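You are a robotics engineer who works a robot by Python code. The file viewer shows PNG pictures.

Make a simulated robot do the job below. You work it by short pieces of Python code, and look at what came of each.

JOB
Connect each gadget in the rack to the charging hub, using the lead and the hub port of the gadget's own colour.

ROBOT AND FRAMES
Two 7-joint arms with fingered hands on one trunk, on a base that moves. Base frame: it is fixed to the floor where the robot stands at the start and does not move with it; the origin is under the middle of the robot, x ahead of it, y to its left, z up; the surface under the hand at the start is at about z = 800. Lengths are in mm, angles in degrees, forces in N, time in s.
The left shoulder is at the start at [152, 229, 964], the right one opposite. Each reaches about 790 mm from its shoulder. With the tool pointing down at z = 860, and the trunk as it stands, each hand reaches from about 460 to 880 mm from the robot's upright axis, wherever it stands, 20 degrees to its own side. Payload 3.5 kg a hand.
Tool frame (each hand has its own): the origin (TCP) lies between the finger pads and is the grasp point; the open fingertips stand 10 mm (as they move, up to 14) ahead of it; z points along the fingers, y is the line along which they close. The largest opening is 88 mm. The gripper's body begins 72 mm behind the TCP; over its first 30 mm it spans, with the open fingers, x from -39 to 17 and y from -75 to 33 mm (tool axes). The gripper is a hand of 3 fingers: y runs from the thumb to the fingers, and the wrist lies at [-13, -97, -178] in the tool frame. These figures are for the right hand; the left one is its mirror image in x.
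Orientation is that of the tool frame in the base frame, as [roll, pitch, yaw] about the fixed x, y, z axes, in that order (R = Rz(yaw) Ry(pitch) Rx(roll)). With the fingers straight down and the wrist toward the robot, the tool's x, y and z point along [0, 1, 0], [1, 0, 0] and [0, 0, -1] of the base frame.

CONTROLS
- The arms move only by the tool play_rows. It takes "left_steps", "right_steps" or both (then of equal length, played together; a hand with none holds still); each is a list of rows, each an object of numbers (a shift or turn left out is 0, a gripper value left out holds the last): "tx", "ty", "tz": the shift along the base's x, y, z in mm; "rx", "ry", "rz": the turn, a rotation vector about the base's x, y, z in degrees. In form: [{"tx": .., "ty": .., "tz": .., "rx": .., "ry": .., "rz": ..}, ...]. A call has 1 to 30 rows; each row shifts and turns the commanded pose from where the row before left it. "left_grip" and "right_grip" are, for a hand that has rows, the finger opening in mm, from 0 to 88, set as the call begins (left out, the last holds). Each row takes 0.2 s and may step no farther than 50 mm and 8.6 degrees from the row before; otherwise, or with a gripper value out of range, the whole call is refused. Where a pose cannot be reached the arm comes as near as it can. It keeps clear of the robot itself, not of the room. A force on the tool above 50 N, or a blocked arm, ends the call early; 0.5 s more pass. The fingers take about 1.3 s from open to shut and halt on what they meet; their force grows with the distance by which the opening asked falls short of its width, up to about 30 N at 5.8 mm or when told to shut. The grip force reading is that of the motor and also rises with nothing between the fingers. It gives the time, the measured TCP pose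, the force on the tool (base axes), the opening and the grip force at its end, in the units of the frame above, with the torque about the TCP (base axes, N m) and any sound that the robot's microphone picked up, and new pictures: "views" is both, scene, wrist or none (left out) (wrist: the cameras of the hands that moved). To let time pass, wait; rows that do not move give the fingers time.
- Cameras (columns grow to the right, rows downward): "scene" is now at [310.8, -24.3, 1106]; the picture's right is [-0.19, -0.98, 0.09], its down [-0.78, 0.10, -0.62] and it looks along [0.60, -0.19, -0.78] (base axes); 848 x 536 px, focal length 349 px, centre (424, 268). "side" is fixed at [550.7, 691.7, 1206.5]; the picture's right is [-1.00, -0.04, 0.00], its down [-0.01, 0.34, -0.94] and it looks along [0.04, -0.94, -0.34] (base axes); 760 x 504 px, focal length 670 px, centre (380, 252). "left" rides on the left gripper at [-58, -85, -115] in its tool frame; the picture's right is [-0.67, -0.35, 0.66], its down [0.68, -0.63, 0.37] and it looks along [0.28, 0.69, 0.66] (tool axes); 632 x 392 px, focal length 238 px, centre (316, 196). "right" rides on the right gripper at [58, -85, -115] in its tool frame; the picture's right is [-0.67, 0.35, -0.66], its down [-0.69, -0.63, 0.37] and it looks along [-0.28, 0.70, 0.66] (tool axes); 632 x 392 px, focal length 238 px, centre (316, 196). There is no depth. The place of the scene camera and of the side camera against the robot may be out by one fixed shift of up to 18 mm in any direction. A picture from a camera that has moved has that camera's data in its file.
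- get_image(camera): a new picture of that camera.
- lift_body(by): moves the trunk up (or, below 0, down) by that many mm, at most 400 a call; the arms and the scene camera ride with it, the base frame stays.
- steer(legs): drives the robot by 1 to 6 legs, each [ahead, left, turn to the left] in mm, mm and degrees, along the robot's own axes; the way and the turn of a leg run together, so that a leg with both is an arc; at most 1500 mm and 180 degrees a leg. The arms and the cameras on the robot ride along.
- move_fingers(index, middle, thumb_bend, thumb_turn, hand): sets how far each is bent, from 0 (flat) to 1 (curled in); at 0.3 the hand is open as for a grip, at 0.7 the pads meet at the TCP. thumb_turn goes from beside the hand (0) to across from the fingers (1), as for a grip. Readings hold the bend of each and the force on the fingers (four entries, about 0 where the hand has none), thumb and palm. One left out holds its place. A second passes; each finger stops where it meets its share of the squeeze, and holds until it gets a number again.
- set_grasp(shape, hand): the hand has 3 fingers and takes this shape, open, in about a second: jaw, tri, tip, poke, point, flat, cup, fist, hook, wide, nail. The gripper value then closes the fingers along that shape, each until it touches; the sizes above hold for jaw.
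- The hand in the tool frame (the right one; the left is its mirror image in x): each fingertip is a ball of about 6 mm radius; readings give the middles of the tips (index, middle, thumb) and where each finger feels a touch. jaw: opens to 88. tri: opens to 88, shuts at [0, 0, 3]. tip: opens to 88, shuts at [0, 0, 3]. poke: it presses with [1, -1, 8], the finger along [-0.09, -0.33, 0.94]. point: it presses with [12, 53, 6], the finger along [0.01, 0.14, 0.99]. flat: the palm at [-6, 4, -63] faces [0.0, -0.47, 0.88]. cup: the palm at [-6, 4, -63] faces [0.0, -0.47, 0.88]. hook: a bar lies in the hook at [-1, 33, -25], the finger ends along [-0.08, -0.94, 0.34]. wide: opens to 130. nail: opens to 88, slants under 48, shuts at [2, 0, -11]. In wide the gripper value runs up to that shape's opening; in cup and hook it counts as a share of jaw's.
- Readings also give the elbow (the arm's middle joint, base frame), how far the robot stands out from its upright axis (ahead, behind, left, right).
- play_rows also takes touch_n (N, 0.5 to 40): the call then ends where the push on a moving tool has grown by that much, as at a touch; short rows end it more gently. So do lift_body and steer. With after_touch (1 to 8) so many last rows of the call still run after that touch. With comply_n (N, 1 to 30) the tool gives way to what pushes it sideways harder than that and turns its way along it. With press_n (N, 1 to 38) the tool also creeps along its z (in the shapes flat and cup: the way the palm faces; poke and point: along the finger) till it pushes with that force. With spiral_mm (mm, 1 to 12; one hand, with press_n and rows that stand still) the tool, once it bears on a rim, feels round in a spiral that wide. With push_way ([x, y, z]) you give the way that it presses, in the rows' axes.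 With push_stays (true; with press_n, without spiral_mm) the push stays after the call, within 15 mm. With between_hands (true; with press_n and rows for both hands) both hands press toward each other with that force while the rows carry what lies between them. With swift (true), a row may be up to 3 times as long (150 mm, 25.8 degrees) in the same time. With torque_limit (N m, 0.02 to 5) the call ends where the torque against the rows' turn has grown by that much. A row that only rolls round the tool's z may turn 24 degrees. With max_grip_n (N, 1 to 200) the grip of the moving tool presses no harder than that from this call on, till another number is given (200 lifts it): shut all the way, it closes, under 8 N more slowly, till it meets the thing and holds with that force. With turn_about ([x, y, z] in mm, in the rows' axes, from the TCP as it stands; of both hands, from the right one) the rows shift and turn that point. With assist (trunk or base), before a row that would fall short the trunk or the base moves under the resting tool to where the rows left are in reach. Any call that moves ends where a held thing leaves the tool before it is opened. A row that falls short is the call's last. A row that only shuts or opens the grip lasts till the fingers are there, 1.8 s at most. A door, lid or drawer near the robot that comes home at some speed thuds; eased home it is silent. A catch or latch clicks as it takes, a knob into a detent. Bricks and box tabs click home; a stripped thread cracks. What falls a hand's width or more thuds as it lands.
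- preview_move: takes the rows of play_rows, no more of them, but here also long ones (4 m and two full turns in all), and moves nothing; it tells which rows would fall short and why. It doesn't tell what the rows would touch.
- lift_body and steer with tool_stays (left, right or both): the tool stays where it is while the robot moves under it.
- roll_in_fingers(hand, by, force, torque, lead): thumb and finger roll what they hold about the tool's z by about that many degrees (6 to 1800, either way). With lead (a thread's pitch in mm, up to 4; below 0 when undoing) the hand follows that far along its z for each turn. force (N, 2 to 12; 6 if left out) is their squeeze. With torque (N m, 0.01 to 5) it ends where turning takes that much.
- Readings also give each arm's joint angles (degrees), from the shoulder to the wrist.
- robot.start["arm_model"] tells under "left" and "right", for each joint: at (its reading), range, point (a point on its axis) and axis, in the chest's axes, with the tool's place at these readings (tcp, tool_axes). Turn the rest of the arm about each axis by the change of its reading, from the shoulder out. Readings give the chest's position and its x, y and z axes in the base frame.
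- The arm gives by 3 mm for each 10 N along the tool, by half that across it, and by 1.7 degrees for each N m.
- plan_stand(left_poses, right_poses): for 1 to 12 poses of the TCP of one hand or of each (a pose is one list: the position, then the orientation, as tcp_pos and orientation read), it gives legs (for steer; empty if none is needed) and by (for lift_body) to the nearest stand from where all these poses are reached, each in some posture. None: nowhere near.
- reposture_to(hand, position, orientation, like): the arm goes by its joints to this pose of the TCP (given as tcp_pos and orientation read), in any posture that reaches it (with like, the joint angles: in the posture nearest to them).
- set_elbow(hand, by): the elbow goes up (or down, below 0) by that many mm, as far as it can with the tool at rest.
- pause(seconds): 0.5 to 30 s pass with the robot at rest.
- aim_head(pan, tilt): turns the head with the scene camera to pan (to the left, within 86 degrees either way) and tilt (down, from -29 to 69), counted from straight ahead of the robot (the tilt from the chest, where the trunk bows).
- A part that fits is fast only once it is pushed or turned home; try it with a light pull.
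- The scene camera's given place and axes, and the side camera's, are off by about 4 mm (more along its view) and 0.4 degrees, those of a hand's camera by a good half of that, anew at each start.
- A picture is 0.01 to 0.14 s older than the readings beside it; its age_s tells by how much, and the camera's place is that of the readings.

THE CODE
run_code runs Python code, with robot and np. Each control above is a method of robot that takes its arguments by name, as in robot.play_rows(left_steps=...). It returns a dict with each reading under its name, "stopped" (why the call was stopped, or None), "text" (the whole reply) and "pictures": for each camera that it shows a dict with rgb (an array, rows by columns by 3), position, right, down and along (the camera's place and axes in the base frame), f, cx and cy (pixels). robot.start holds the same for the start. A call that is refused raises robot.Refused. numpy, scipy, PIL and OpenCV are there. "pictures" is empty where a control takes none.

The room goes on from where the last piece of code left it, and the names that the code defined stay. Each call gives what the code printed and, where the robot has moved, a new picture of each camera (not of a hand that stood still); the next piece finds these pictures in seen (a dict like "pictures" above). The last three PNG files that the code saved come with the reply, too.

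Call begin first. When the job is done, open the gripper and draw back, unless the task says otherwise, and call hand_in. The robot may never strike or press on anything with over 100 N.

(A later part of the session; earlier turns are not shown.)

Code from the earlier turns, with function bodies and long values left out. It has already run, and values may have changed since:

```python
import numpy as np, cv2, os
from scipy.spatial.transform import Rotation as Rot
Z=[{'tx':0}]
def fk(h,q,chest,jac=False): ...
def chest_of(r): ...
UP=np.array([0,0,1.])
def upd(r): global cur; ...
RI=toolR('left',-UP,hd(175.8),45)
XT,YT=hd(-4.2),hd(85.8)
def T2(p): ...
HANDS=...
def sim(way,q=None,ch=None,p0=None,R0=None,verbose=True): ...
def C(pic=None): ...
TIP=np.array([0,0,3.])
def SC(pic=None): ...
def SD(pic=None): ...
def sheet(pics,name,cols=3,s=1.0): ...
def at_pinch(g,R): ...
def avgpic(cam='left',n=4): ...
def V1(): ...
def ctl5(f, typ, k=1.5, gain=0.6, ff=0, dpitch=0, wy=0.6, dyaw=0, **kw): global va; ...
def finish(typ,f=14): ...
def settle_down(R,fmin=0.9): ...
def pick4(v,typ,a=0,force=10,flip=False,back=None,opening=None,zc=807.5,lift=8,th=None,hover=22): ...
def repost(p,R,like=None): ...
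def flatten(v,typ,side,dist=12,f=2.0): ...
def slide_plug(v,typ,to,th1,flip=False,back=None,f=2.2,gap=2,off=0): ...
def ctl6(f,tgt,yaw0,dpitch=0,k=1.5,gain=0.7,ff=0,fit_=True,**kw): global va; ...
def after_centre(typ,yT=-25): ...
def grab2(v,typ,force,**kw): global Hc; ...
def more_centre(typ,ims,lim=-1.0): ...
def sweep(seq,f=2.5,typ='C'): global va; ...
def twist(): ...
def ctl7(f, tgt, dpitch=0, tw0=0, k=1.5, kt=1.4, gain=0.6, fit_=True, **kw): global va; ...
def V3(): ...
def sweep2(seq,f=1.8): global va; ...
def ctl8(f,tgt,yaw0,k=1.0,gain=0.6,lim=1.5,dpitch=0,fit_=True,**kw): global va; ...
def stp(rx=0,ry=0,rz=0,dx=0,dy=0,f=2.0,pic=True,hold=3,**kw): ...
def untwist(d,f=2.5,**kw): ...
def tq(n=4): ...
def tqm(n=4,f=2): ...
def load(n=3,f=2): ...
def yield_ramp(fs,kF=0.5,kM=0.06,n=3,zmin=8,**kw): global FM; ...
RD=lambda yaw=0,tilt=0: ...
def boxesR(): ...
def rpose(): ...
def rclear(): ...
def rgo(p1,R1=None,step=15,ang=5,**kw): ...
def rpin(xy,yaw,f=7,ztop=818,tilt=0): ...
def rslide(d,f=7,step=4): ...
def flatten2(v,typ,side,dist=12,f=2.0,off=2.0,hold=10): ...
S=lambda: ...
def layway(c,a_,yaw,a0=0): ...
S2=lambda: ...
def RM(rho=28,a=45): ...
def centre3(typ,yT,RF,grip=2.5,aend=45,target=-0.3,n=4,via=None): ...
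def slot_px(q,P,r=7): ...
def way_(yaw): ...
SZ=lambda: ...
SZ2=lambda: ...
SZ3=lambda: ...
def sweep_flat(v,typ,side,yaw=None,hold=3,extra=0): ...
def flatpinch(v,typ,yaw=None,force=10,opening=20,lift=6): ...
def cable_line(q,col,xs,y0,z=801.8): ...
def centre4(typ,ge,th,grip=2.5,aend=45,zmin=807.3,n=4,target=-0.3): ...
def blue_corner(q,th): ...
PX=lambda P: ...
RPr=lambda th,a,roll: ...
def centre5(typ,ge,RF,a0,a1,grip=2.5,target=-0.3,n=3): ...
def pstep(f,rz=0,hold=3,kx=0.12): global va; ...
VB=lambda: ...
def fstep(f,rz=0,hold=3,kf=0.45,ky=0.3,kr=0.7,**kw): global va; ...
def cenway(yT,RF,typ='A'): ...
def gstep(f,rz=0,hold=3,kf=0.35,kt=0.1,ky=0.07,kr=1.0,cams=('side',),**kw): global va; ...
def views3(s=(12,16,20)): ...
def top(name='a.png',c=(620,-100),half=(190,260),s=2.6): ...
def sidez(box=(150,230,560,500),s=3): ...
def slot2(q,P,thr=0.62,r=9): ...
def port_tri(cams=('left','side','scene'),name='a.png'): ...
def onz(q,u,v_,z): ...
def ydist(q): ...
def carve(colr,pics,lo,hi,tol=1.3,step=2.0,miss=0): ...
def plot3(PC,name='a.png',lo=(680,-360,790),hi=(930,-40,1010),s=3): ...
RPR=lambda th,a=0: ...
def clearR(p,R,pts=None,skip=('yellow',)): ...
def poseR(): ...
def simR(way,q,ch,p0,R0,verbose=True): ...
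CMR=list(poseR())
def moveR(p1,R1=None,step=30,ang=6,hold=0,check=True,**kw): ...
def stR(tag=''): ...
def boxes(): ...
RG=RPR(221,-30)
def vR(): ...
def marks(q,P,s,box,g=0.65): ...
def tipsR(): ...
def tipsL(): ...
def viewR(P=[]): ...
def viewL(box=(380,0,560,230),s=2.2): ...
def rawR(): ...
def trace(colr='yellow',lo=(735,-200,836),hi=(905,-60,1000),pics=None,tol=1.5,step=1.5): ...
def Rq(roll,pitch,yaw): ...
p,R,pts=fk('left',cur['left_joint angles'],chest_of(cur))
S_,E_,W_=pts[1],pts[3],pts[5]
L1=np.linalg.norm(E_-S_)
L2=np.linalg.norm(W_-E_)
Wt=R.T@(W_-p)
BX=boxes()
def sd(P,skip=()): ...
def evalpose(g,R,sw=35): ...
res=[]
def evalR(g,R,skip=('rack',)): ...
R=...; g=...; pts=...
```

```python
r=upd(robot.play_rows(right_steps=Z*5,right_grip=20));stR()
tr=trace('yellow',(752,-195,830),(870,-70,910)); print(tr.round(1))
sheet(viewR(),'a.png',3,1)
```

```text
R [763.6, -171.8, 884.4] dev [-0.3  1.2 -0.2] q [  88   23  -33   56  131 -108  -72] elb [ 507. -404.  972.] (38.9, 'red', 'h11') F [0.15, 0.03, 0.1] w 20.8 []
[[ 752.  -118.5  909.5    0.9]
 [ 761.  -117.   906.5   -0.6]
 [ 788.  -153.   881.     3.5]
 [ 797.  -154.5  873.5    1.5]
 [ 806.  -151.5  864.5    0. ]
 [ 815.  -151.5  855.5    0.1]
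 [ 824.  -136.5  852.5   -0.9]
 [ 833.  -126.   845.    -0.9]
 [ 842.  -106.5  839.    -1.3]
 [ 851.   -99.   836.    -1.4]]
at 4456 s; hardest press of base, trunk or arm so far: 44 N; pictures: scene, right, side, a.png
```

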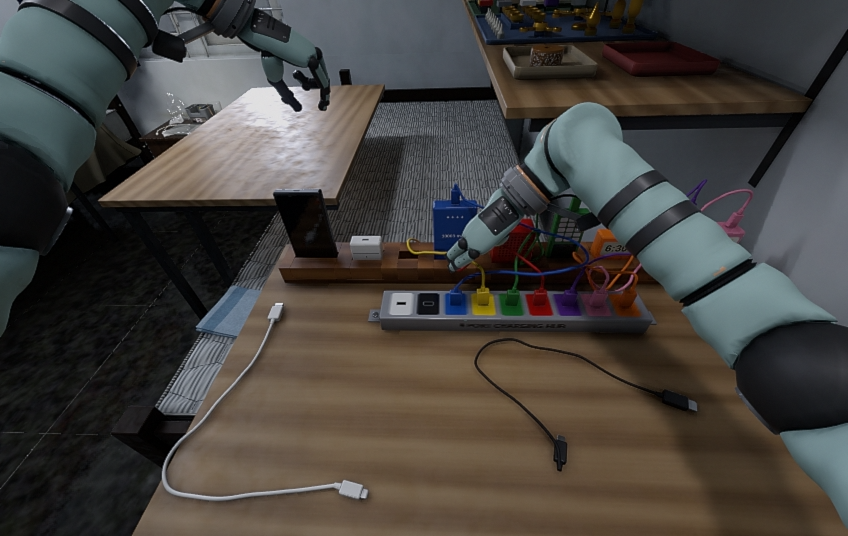

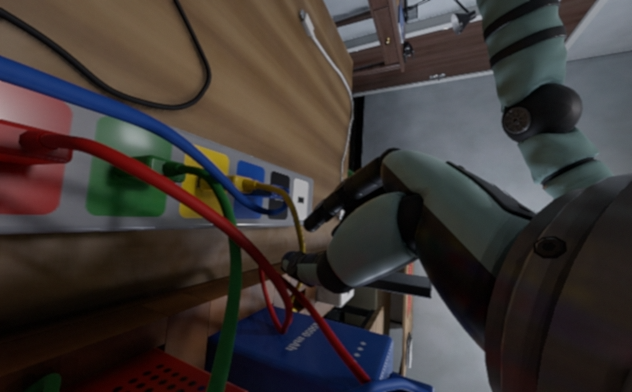

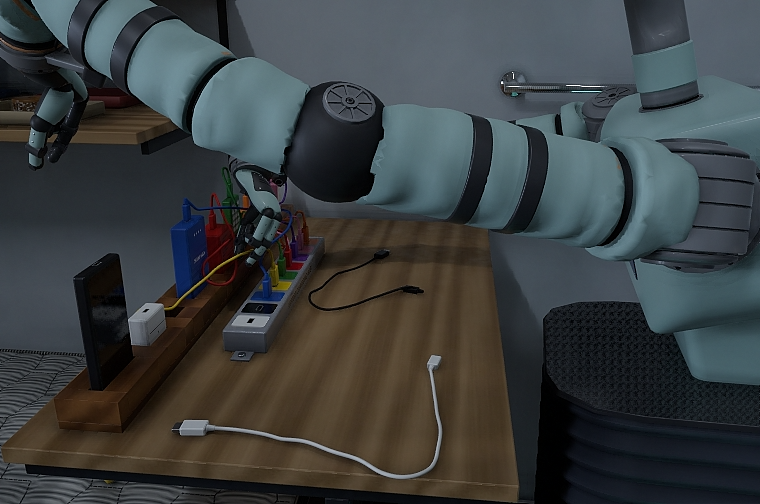

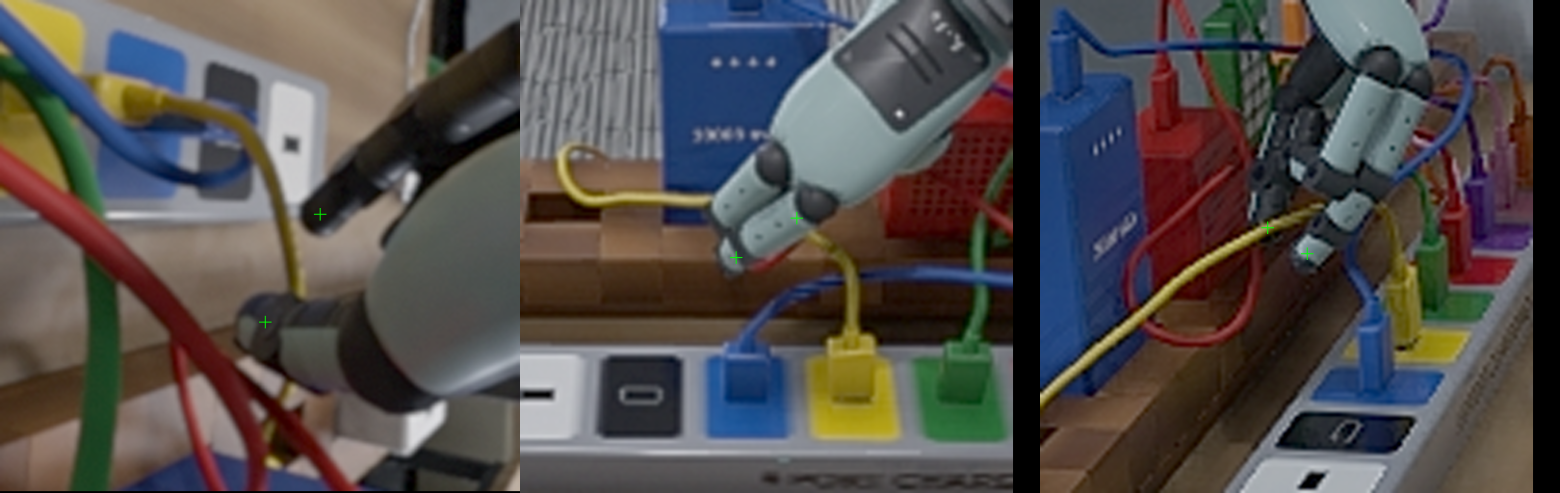

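```python
R1=RPR(211,-26)
r=moveR(np.array([783,-159,876.])-R1@TIP,R1,step=6,ang=3,hold=2,touch_n=2);stR()
sheet(viewR(),'a.png',3,1)
R1=RPR(208,-25)
r=moveR(np.array([797,-148,866.])-R1@TIP,R1,step=5,ang=3,hold=2,touch_n=2);stR()
tr=trace('yellow',(752,-195,830),(870,-70,910)); print(tr.round(1)); print(np.round(tipsR()))
sheet(viewR(),'b.png',3,1)
L_=C(avgpic('left',2));sheet([marks(L_,[(t,(0,255,0)) for t in tipsR()[::2]],5,(340,0,520,150))],'c.png',1,1)
```

```text
R [782.6, -159.7, 877.1] dev [ 0.7 -0.  -1.6] q [  90   21  -35   51  124 -102  -66] elb [ 513. -384.  980.] (26.4, 'blue', 'h11') F [0.34, -0.26, 0.01] w 20.9 []
 R [796.2, -146.8, 868.6] dev [ 0.3  1.8 -0.1] q [ 93  17 -36  44 121 -99 -68] elb [ 514. -364.  989.] (14.8, 'blue', 'h6') F [0.18, 0.04, 0.49] w 20.9 []
[[ 752.  -117.   909.5    2.5]
 [ 797.  -162.   870.5   -1.4]
 [ 806.  -157.5  864.5   -1.3]
 [ 833.  -118.5  846.5    0.6]
 [ 842.  -106.5  839.    -1.3]
 [ 851.   -99.   836.    -1.4]]
[[ 790. -132.  866.]
 [ 788. -154.  908.]
 [ 804. -160.  867.]]
at 4459 s; hardest press of base, trunk or arm so far: 44 N; pictures: scene, right, side, a.png, b.png, c.png
```

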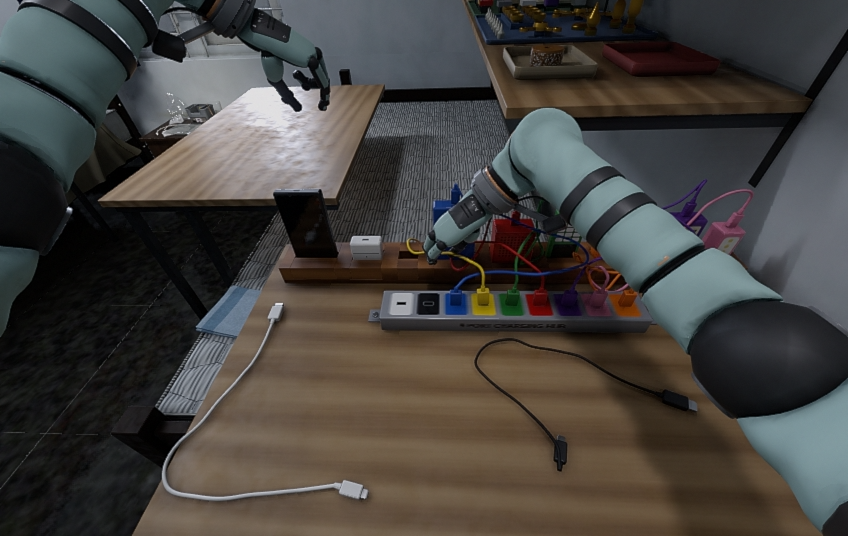

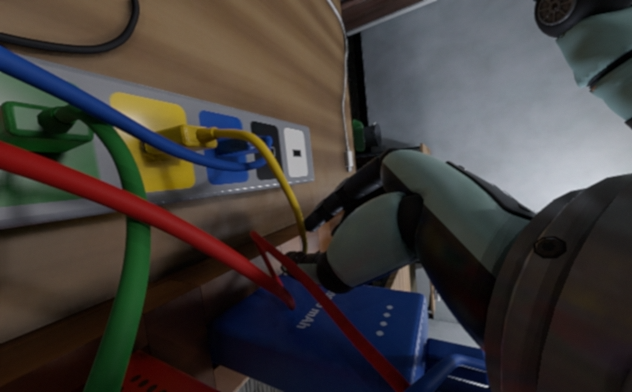

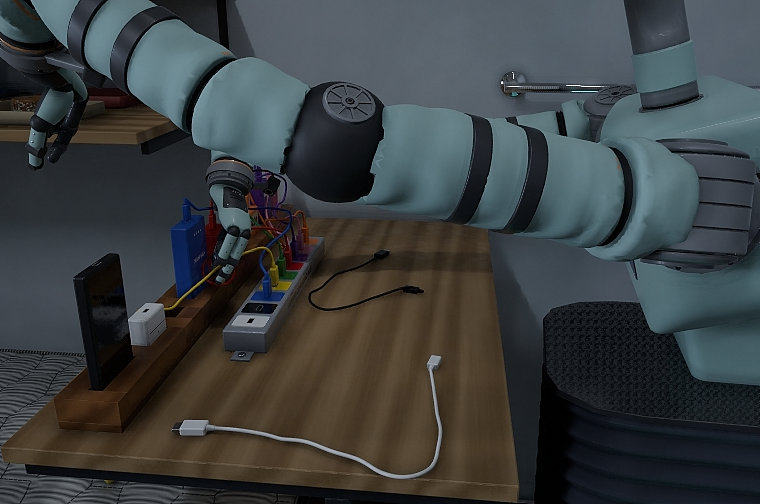

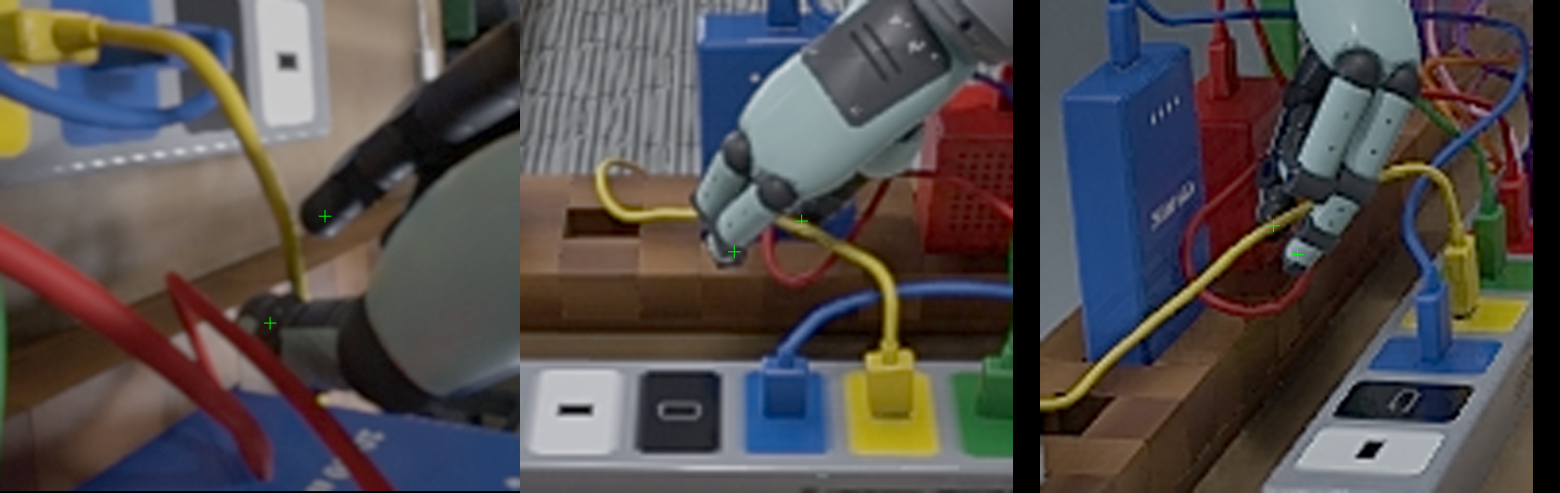

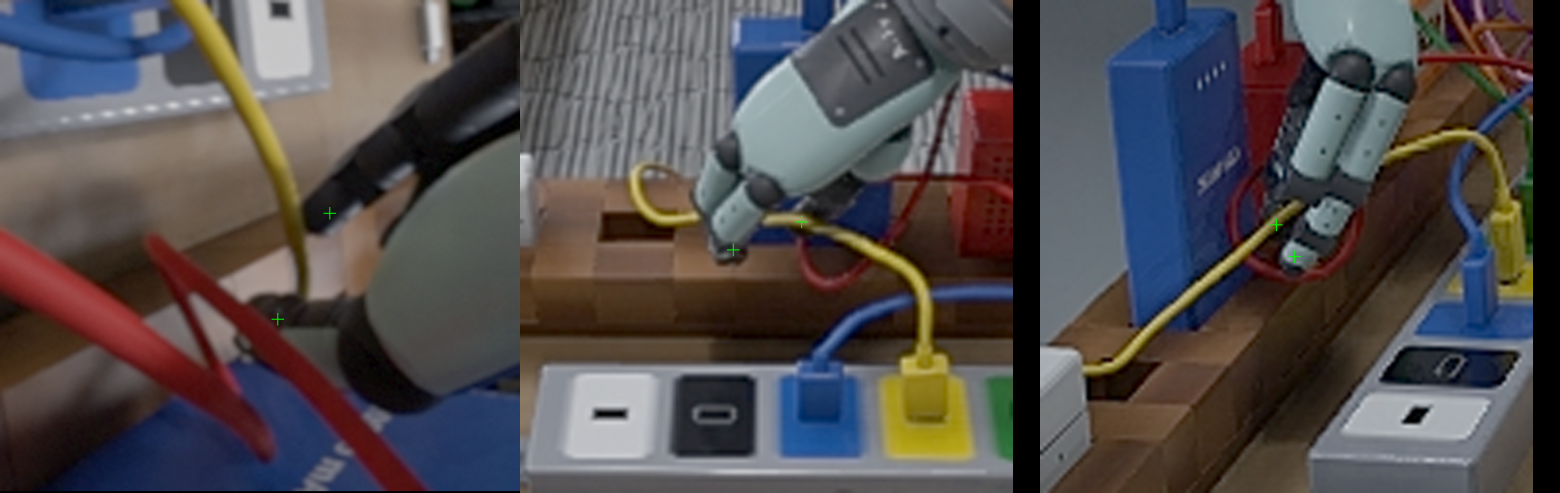

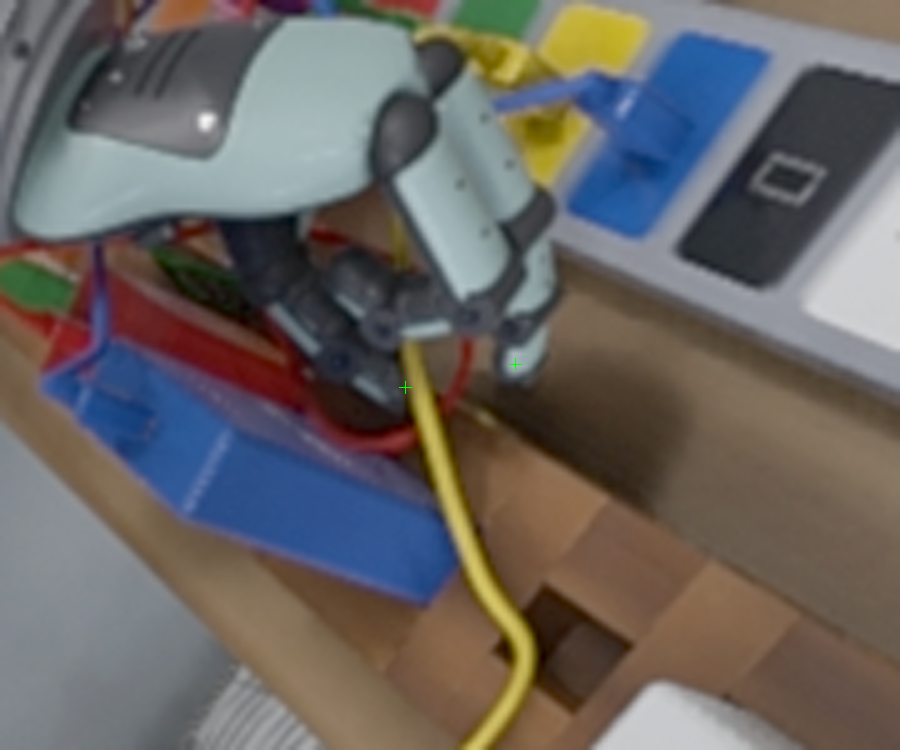

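```python
r=moveR(CMR[0]+CMR[1][:,2]*4.5,None,step=3,hold=1,touch_n=2)
r=upd(robot.play_rows(right_steps=Z*7,right_grip=0,max_grip_n=12));stR();print(cur['right_fingertips'],{k:v for k,v in cur.items() if 'right' in k and ('touch' in k or 'finger' in k)})
sheet(viewR(),'b.png',3,1)
L_=C(avgpic('left',2));sheet([marks(L_,[(t,(0,255,0)) for t in tipsR()[::2]],5,(340,0,520,150))],'c.png',1,1)
```

```text
R [798.1, -146.2, 865.4] dev [0.5 1.5 0.8] q [ 93  16 -36  42 121 -99 -69] elb [ 517. -359.  988.] (13.0, 'blue', 'h6') F [-0.14, -0.2, 0.08] w 0.2 []
[[2.1, 1.1, 3.6], [-6.9, -3.4, -46.5], [-1.0, -3.1, 2.9]] {'right_finger forces': [0.0, 0.0, 0.1, 0.0, 0.0, 0.0], 'right_fingertips': [[2.1, 1.1, 3.6], [-6.9, -3.4, -46.5], [-1.0, -3.1, 2.9]]}
at 4462 s; hardest press of base, trunk or arm so far: 44 N; pictures: scene, right, side, b.png, c.png
```

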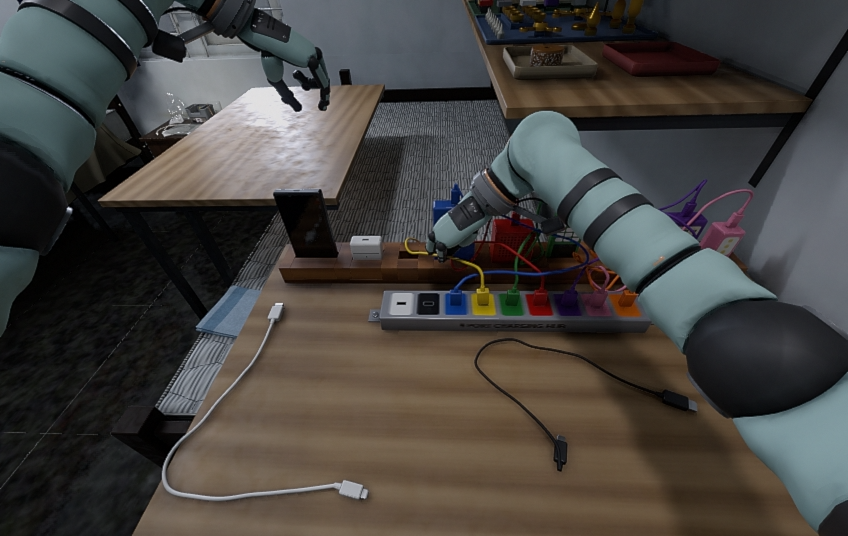

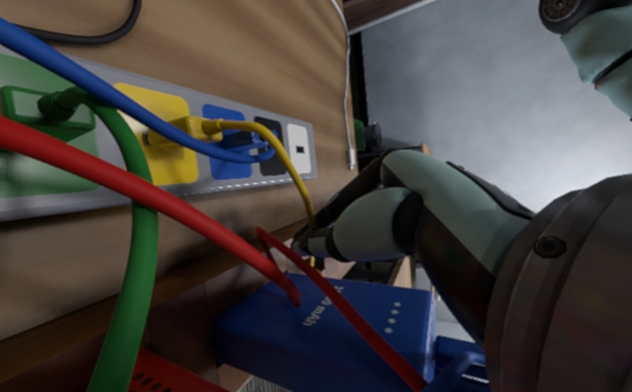

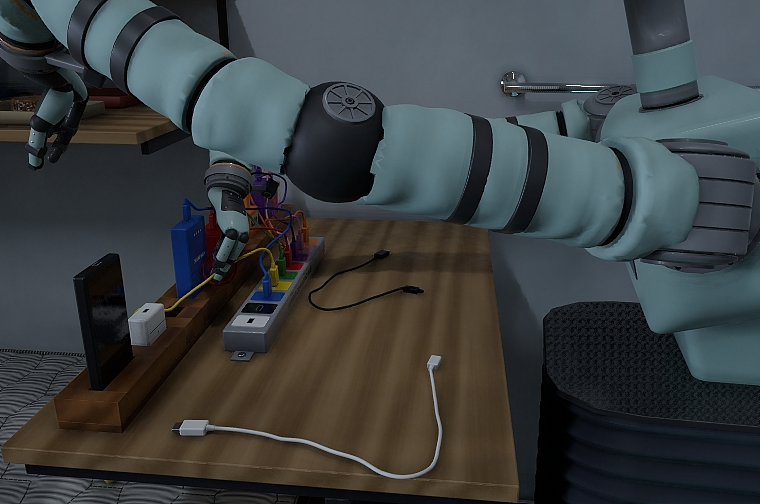

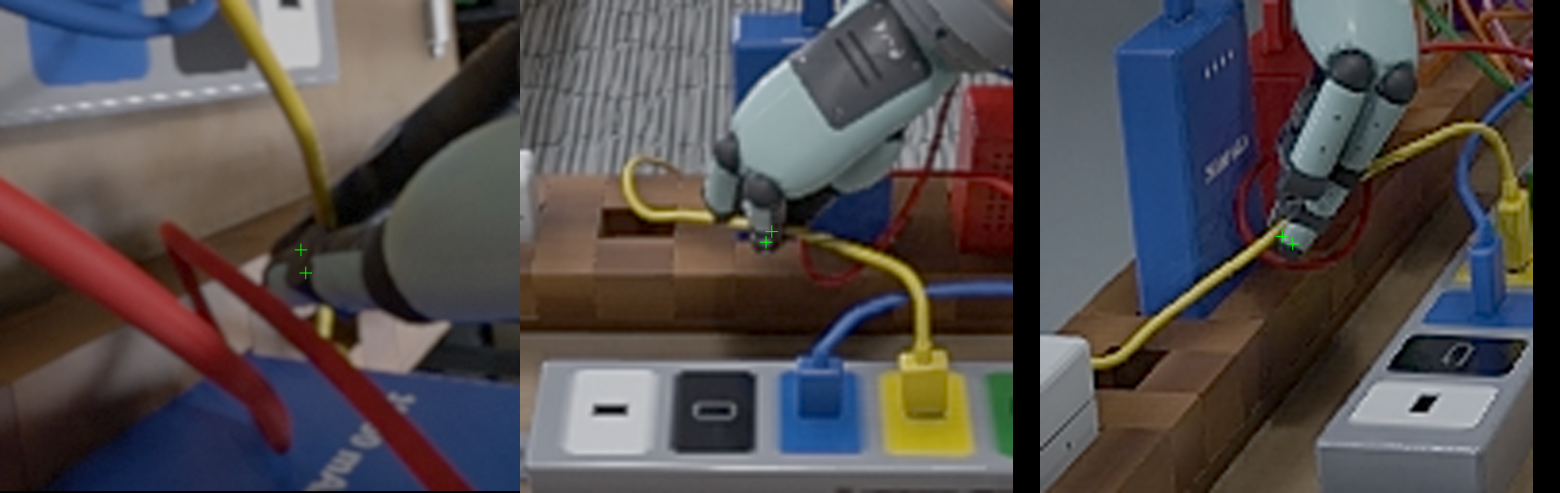

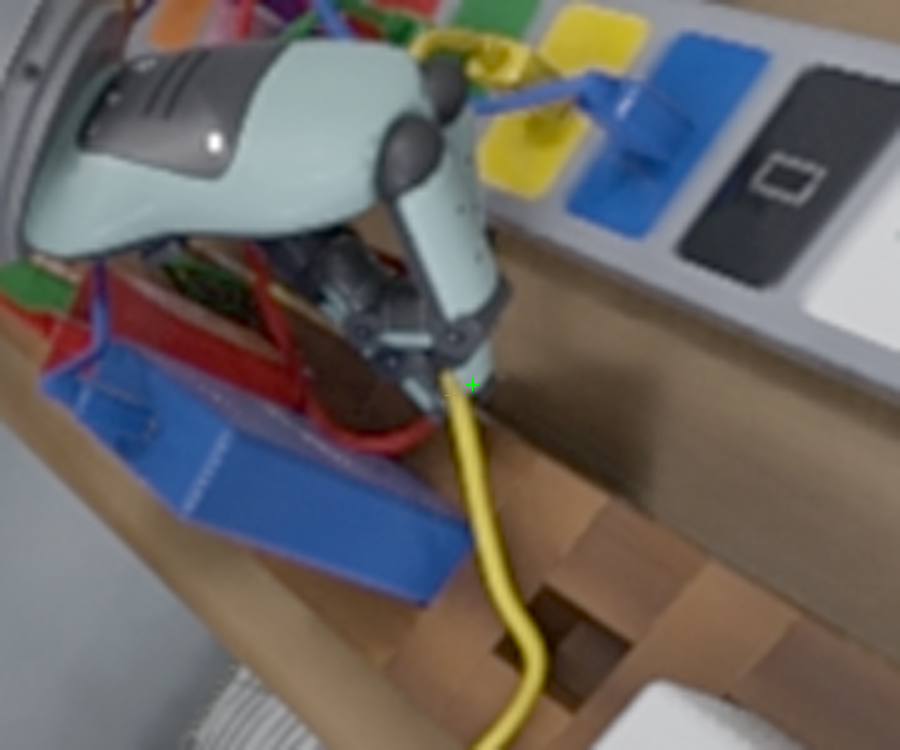

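```python
r=upd(robot.play_rows(right_steps=Z*4,right_grip=11))
r=moveR(CMR[0]-CMR[1][:,2]*5.5,None,step=3,hold=2,touch_n=2)
v1=viewR()
r=upd(robot.play_rows(right_steps=Z*7,right_grip=0,max_grip_n=10));stR();print({k:v for k,v in cur.items() if 'right' in k and ('touch' in k or 'finger' in k or 'grip' in k)})
sheet(v1+viewR(),'b.png',3,1)
```

```text
R [796.2, -148.4, 869.0] dev [ 0.7  0.4 -0.6] q [ 93  17 -36  44 121 -99 -68] elb [ 516. -363.  987.] (14.7, 'blue', 'h6') F [0.14, -0.04, -0.17] w 0.3 []
{'right_finger forces': [0.0, 0.0, 0.0, 0.0, 0.0, 0.1], 'right_fingertips': [[1.9, 3.1, 3.6], [-6.8, -2.3, -47.0], [0.1, -2.6, 3.4]]}
at 4467 s; hardest press of base, trunk or arm so far: 44 N; pictures: scene, right, side, b.png
```

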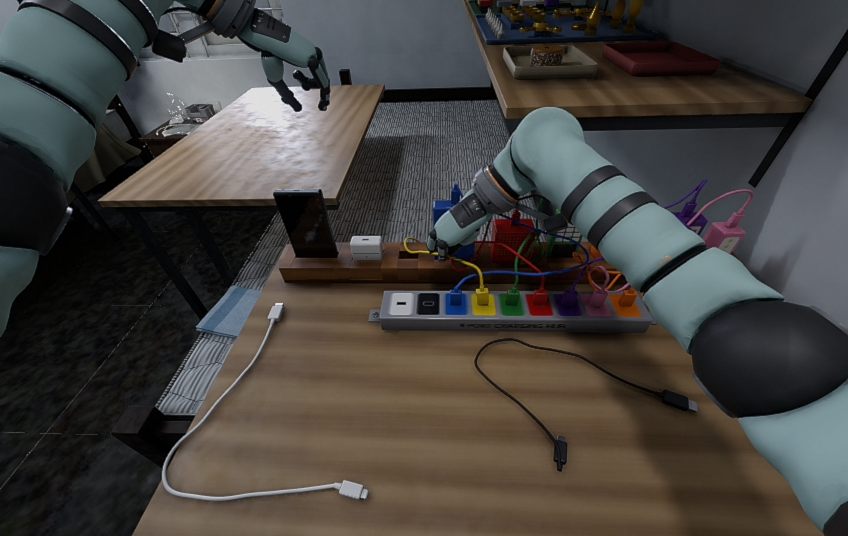

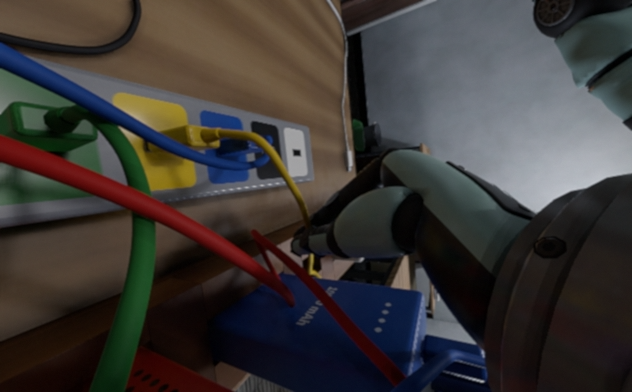

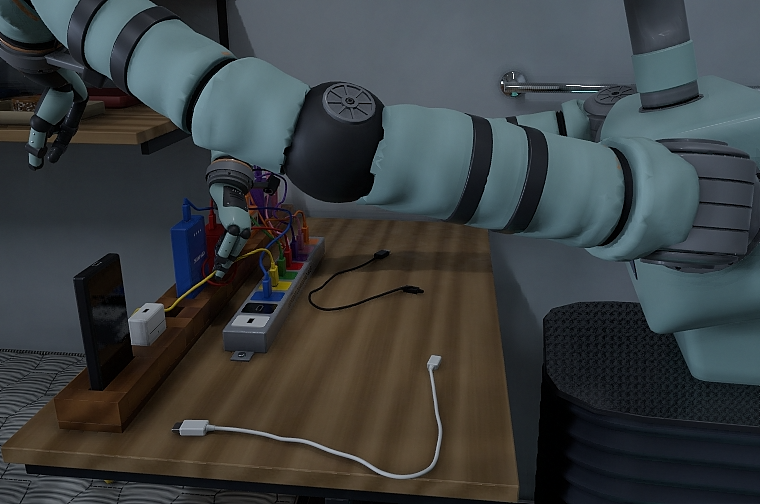

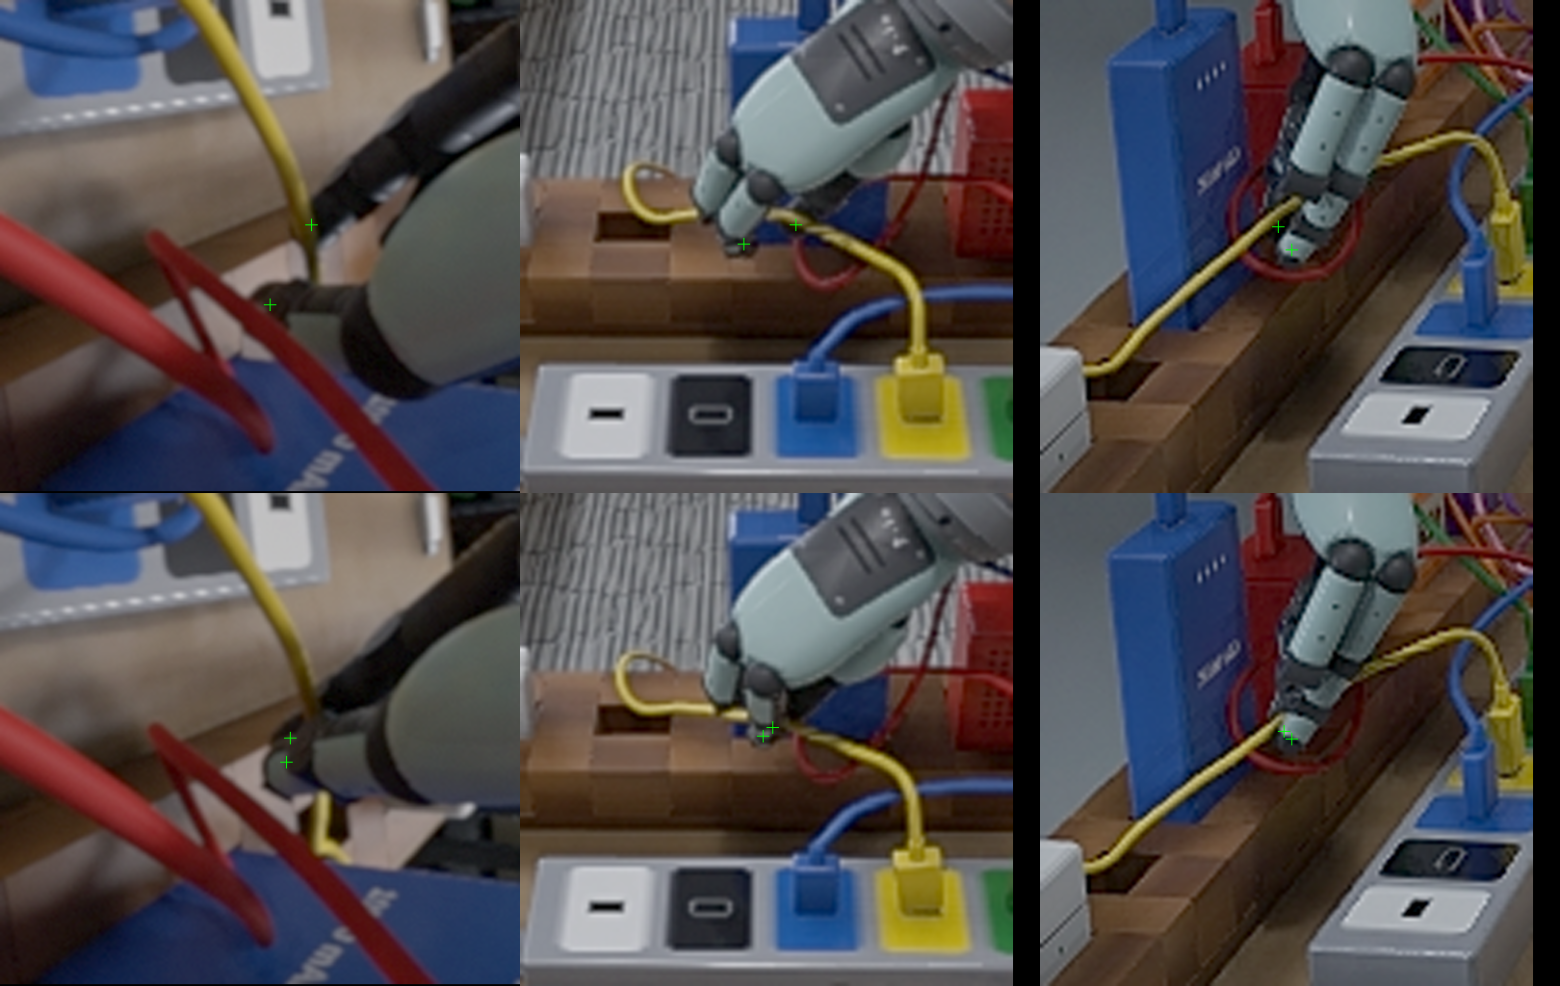

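```python
r=upd(robot.play_rows(right_steps=Z*5,right_grip=22))
r=moveR(CMR[0]-CMR[1][:,1]*5-CMR[1][:,2]*4.5,None,step=3,hold=3,touch_n=2);stR()
v1=viewR();sheet(v1,'b.png',3,1)
p,R=poseR()
tr=trace('yellow',(770,-195,830),(840,-110,900),pics=[vR(),C(avgpic('left',2)),SD(avgpic('side',2)),SC(avgpic('scene',2))],tol=2); print(tr.round(1)); print(((tr[:,:3]-p)@R).round(1))
L_=C(avgpic('left',2));sheet([marks(L_,[(t,(0,255,0)) for t in tipsR()[::2]],5,(340,0,520,150))],'c.png',1,1)
```

```text
R [798.0, -155.5, 875.0] dev [ 1.8 -1.4  1.3] q [  93   18  -35   44  122 -100  -68] elb [ 517. -366.  994.] (12.4, 'blue', 'h11') F [0.11, -0.26, 0.11] w 24.1 []
[]
Traceback (most recent call last):
  File "code658", line 5, in <module>
    tr=trace('yellow',(770,-195,830),(840,-110,900),pics=[vR(),C(avgpic('left',2)),SD(avgpic('side',2)),SC(avgpic('scene',2))],tol=2); print(tr.round(1)); print(((tr[:,:3]-p)@R).round(1))
                                                                                                                                                                   ~~^^^^^^
IndexError: too many indices for array: array is 1-dimensional, but 2 were indexed
at 4470 s; hardest press of base, trunk or arm so far: 44 N; pictures: scene, right, side, b.png
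```

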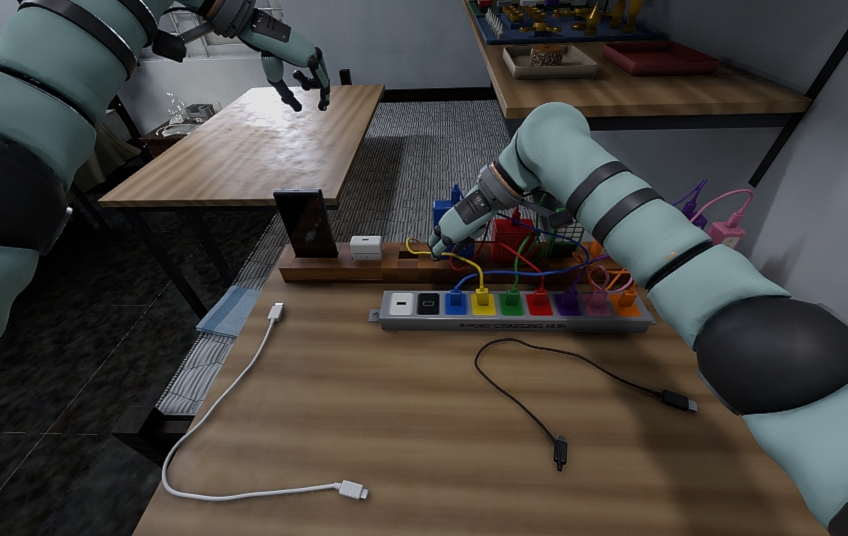

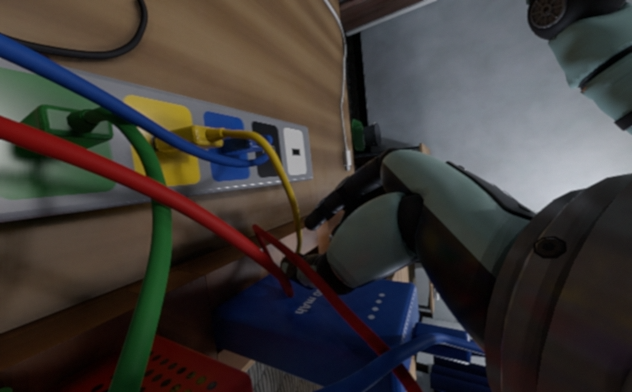

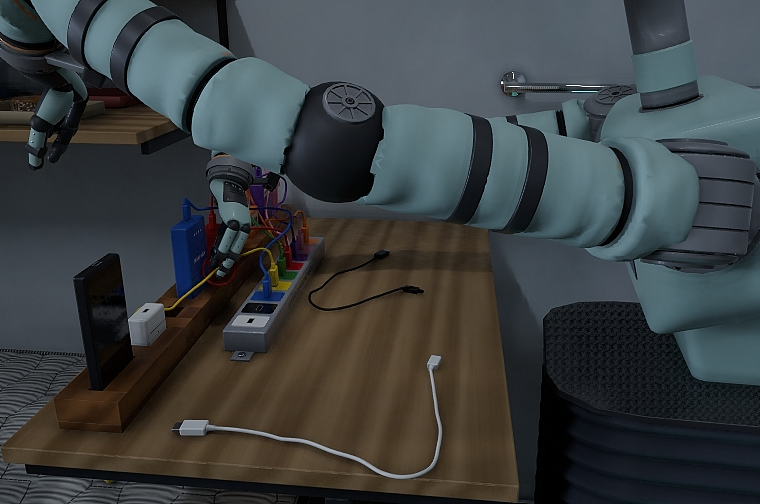

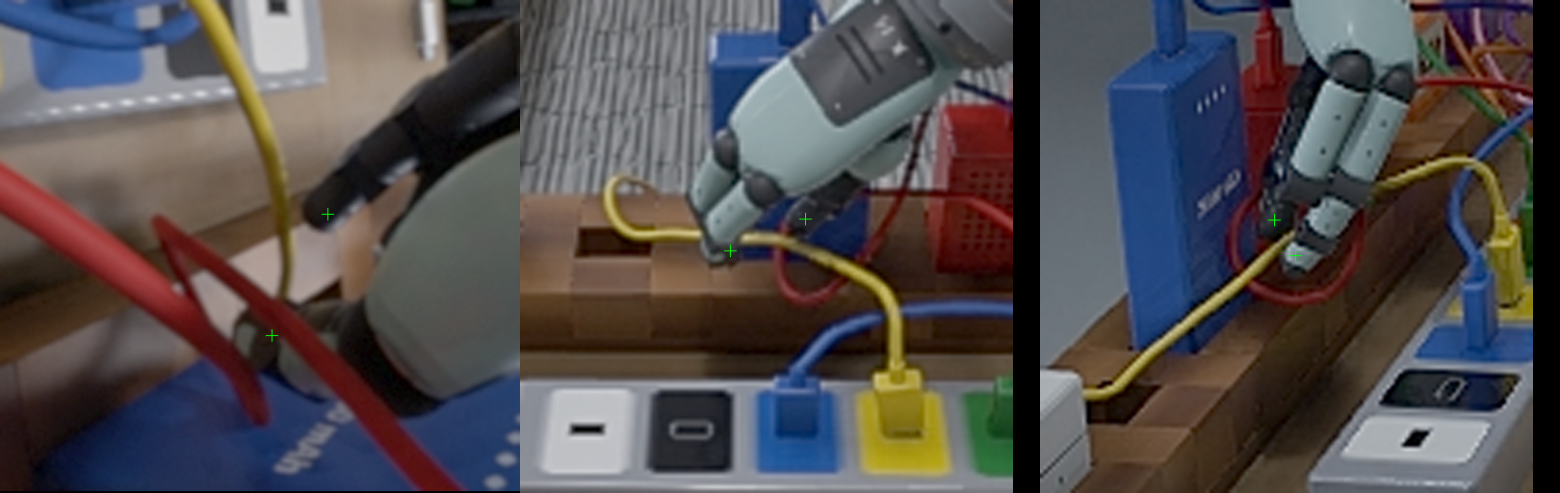

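```python
r=moveR(CMR[0]+CMR[1][:,2]*3.5,None,step=3,hold=2,touch_n=2)
r=upd(robot.play_rows(right_steps=Z*9,right_grip=0,max_grip_n=8));stR();print({k:v for k,v in cur.items() if 'right' in k and ('touch' in k or 'finger' in k or 'grip' in k)})
sheet(viewR(),'b.png',3,1)
```

```text
R [798.8, -152.3, 871.2] dev [1.3 1.1 0.7] q [  93   17  -35   43  122 -100  -68] elb [ 519. -362.  992.] (11.8, 'blue', 'h6') F [-0.02, -0.1, -0.2] w 0.0 []
{'right_finger forces': [0.1, 0.0, 0.0, 0.1, 0.0, 0.0], 'right_fingertips': [[1.1, 7.5, 4.3], [-7.5, -1.8, -47.8], [0.0, -3.0, 3.3]]}
at 4474 s; hardest press of base, trunk or arm so far: 44 N; pictures: scene, right, side, b.png
```

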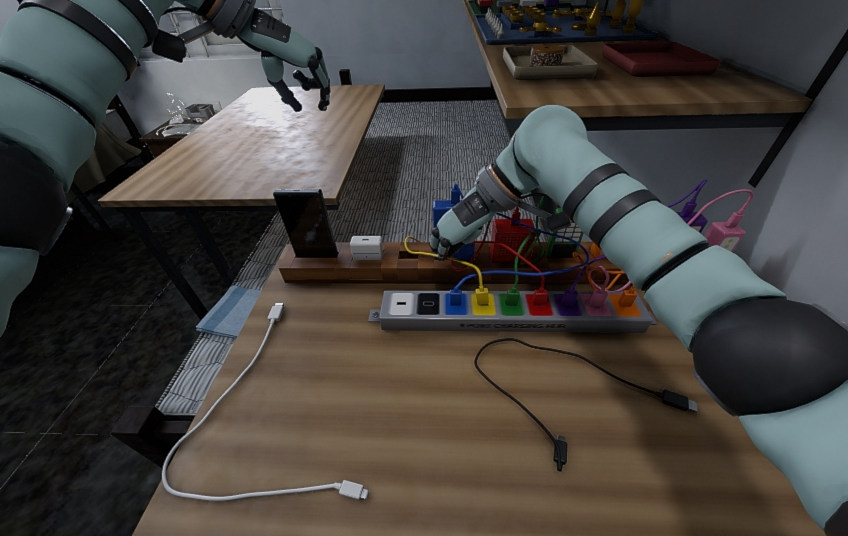

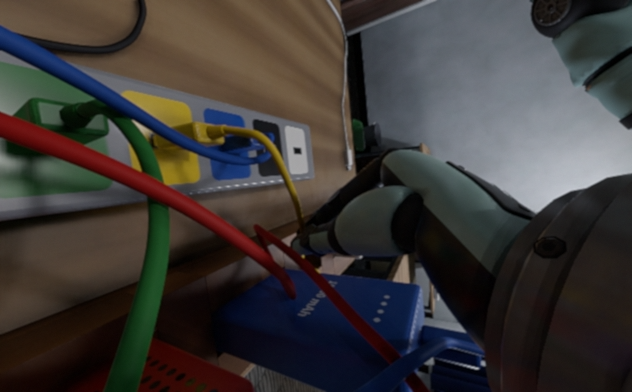

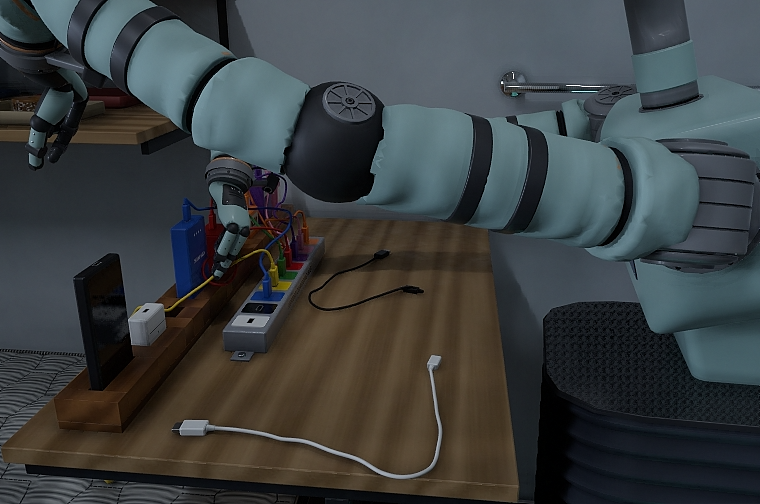

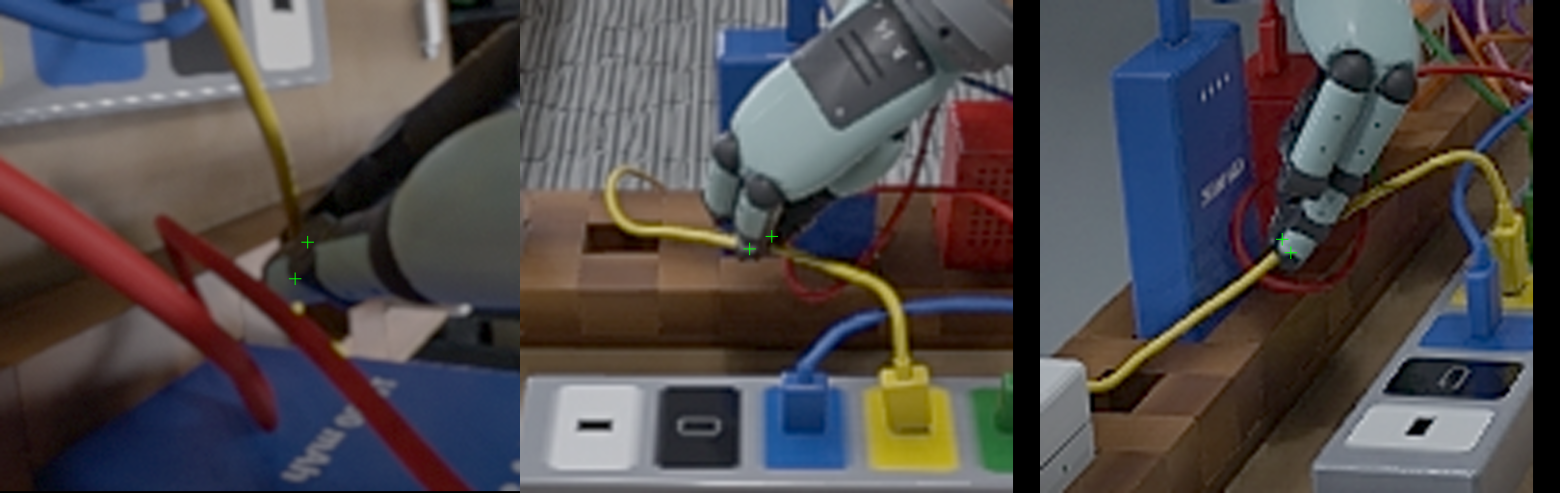

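```python
r=upd(robot.play_rows(right_steps=Z*5));print(r['text'][:1800])
L_=C(avgpic('left',3));sheet([marks(L_,[(t,(0,255,0)) for t in tipsR()[::2]],10,(390,30,480,110))],'c.png',1,1)
```

```text
time_s: 4475.4
left_tcp_pos: [908.0, 29.6, 1061.5]
left_orientation: [-179.1, -22.9, 0.3]
left_ft_force: [-0.1, 0.5, -0.2]
left_mean force: [-0.11, -0.22, -0.04]
left_wrist_torque: [0.03, -0.01, 0.03]
left_width: 22.4
left_grasp_force: 0.0
left_shape: tip
left_bend: [0.6, 0.93, 0.59, 1.0]
left_finger forces: [0.0, 0.0, 0.0, 0.0, 0.1, 0.0]
left_fingertips: [[0.2, 15.5, 2.5], [7.6, -2.5, -38.3], [0.1, -17.8, 2.6]]
left_joint angles: [106.9, 48.3, -37.3, 37.2, 123.1, -104.7, -40.3]
left_elbow: [590.2, 177.2, 1107.0]
right_tcp_pos: [798.8, -152.3, 871.2]
right_orientation: [179.8, 24.4, -152.5]
right_ft_force: [-0.4, 0.8, 0.0]
right_mean force: [-0.05, -0.17, -0.16]
right_wrist_torque: [0.0, 0.0, -0.01]
right_width: 0.0
right_grasp_force: 7.5
right_shape: tip
right_bend: [0.66, 1.0, 0.32, 1.0]
right_finger forces: [0.0, 0.0, 0.1, 0.1, 0.0, 0.0]
right_fingertips: [[1.1, 7.5, 4.3], [-7.6, -1.7, -49.2], [0.0, -3.0, 3.3]]
right_joint angles: [93.1, 17.4, -35.2, 43.0, 121.7, -100.0, -68.2]
right_elbow: [519.4, -361.6, 992.1]
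right joints allow a turn about the tool's z of: [180.0, -10.0]
trunk travel left (down, up): [-125.0, 329.0]
robot x, y, heading: [148.4, -88.1, -9.8]
stands out: [748.0, 256.0, 410.0, 300.0]
chest position: [203.8, -96.5, 1039.0]
chest axes: [[0.944, -0.1645, -0.286], [0.1714, 0.9852, -0.0008], [0.2819, -0.0482, 0.9582]]
head pan, tilt: [8.0, 26.0]
hardest press of base, trunk or arm so far: 44 N
stops so far: 1
at 4475 s; hardest press of base, trunk or arm so far: 44 N; pictures: scene, side, c.png
```

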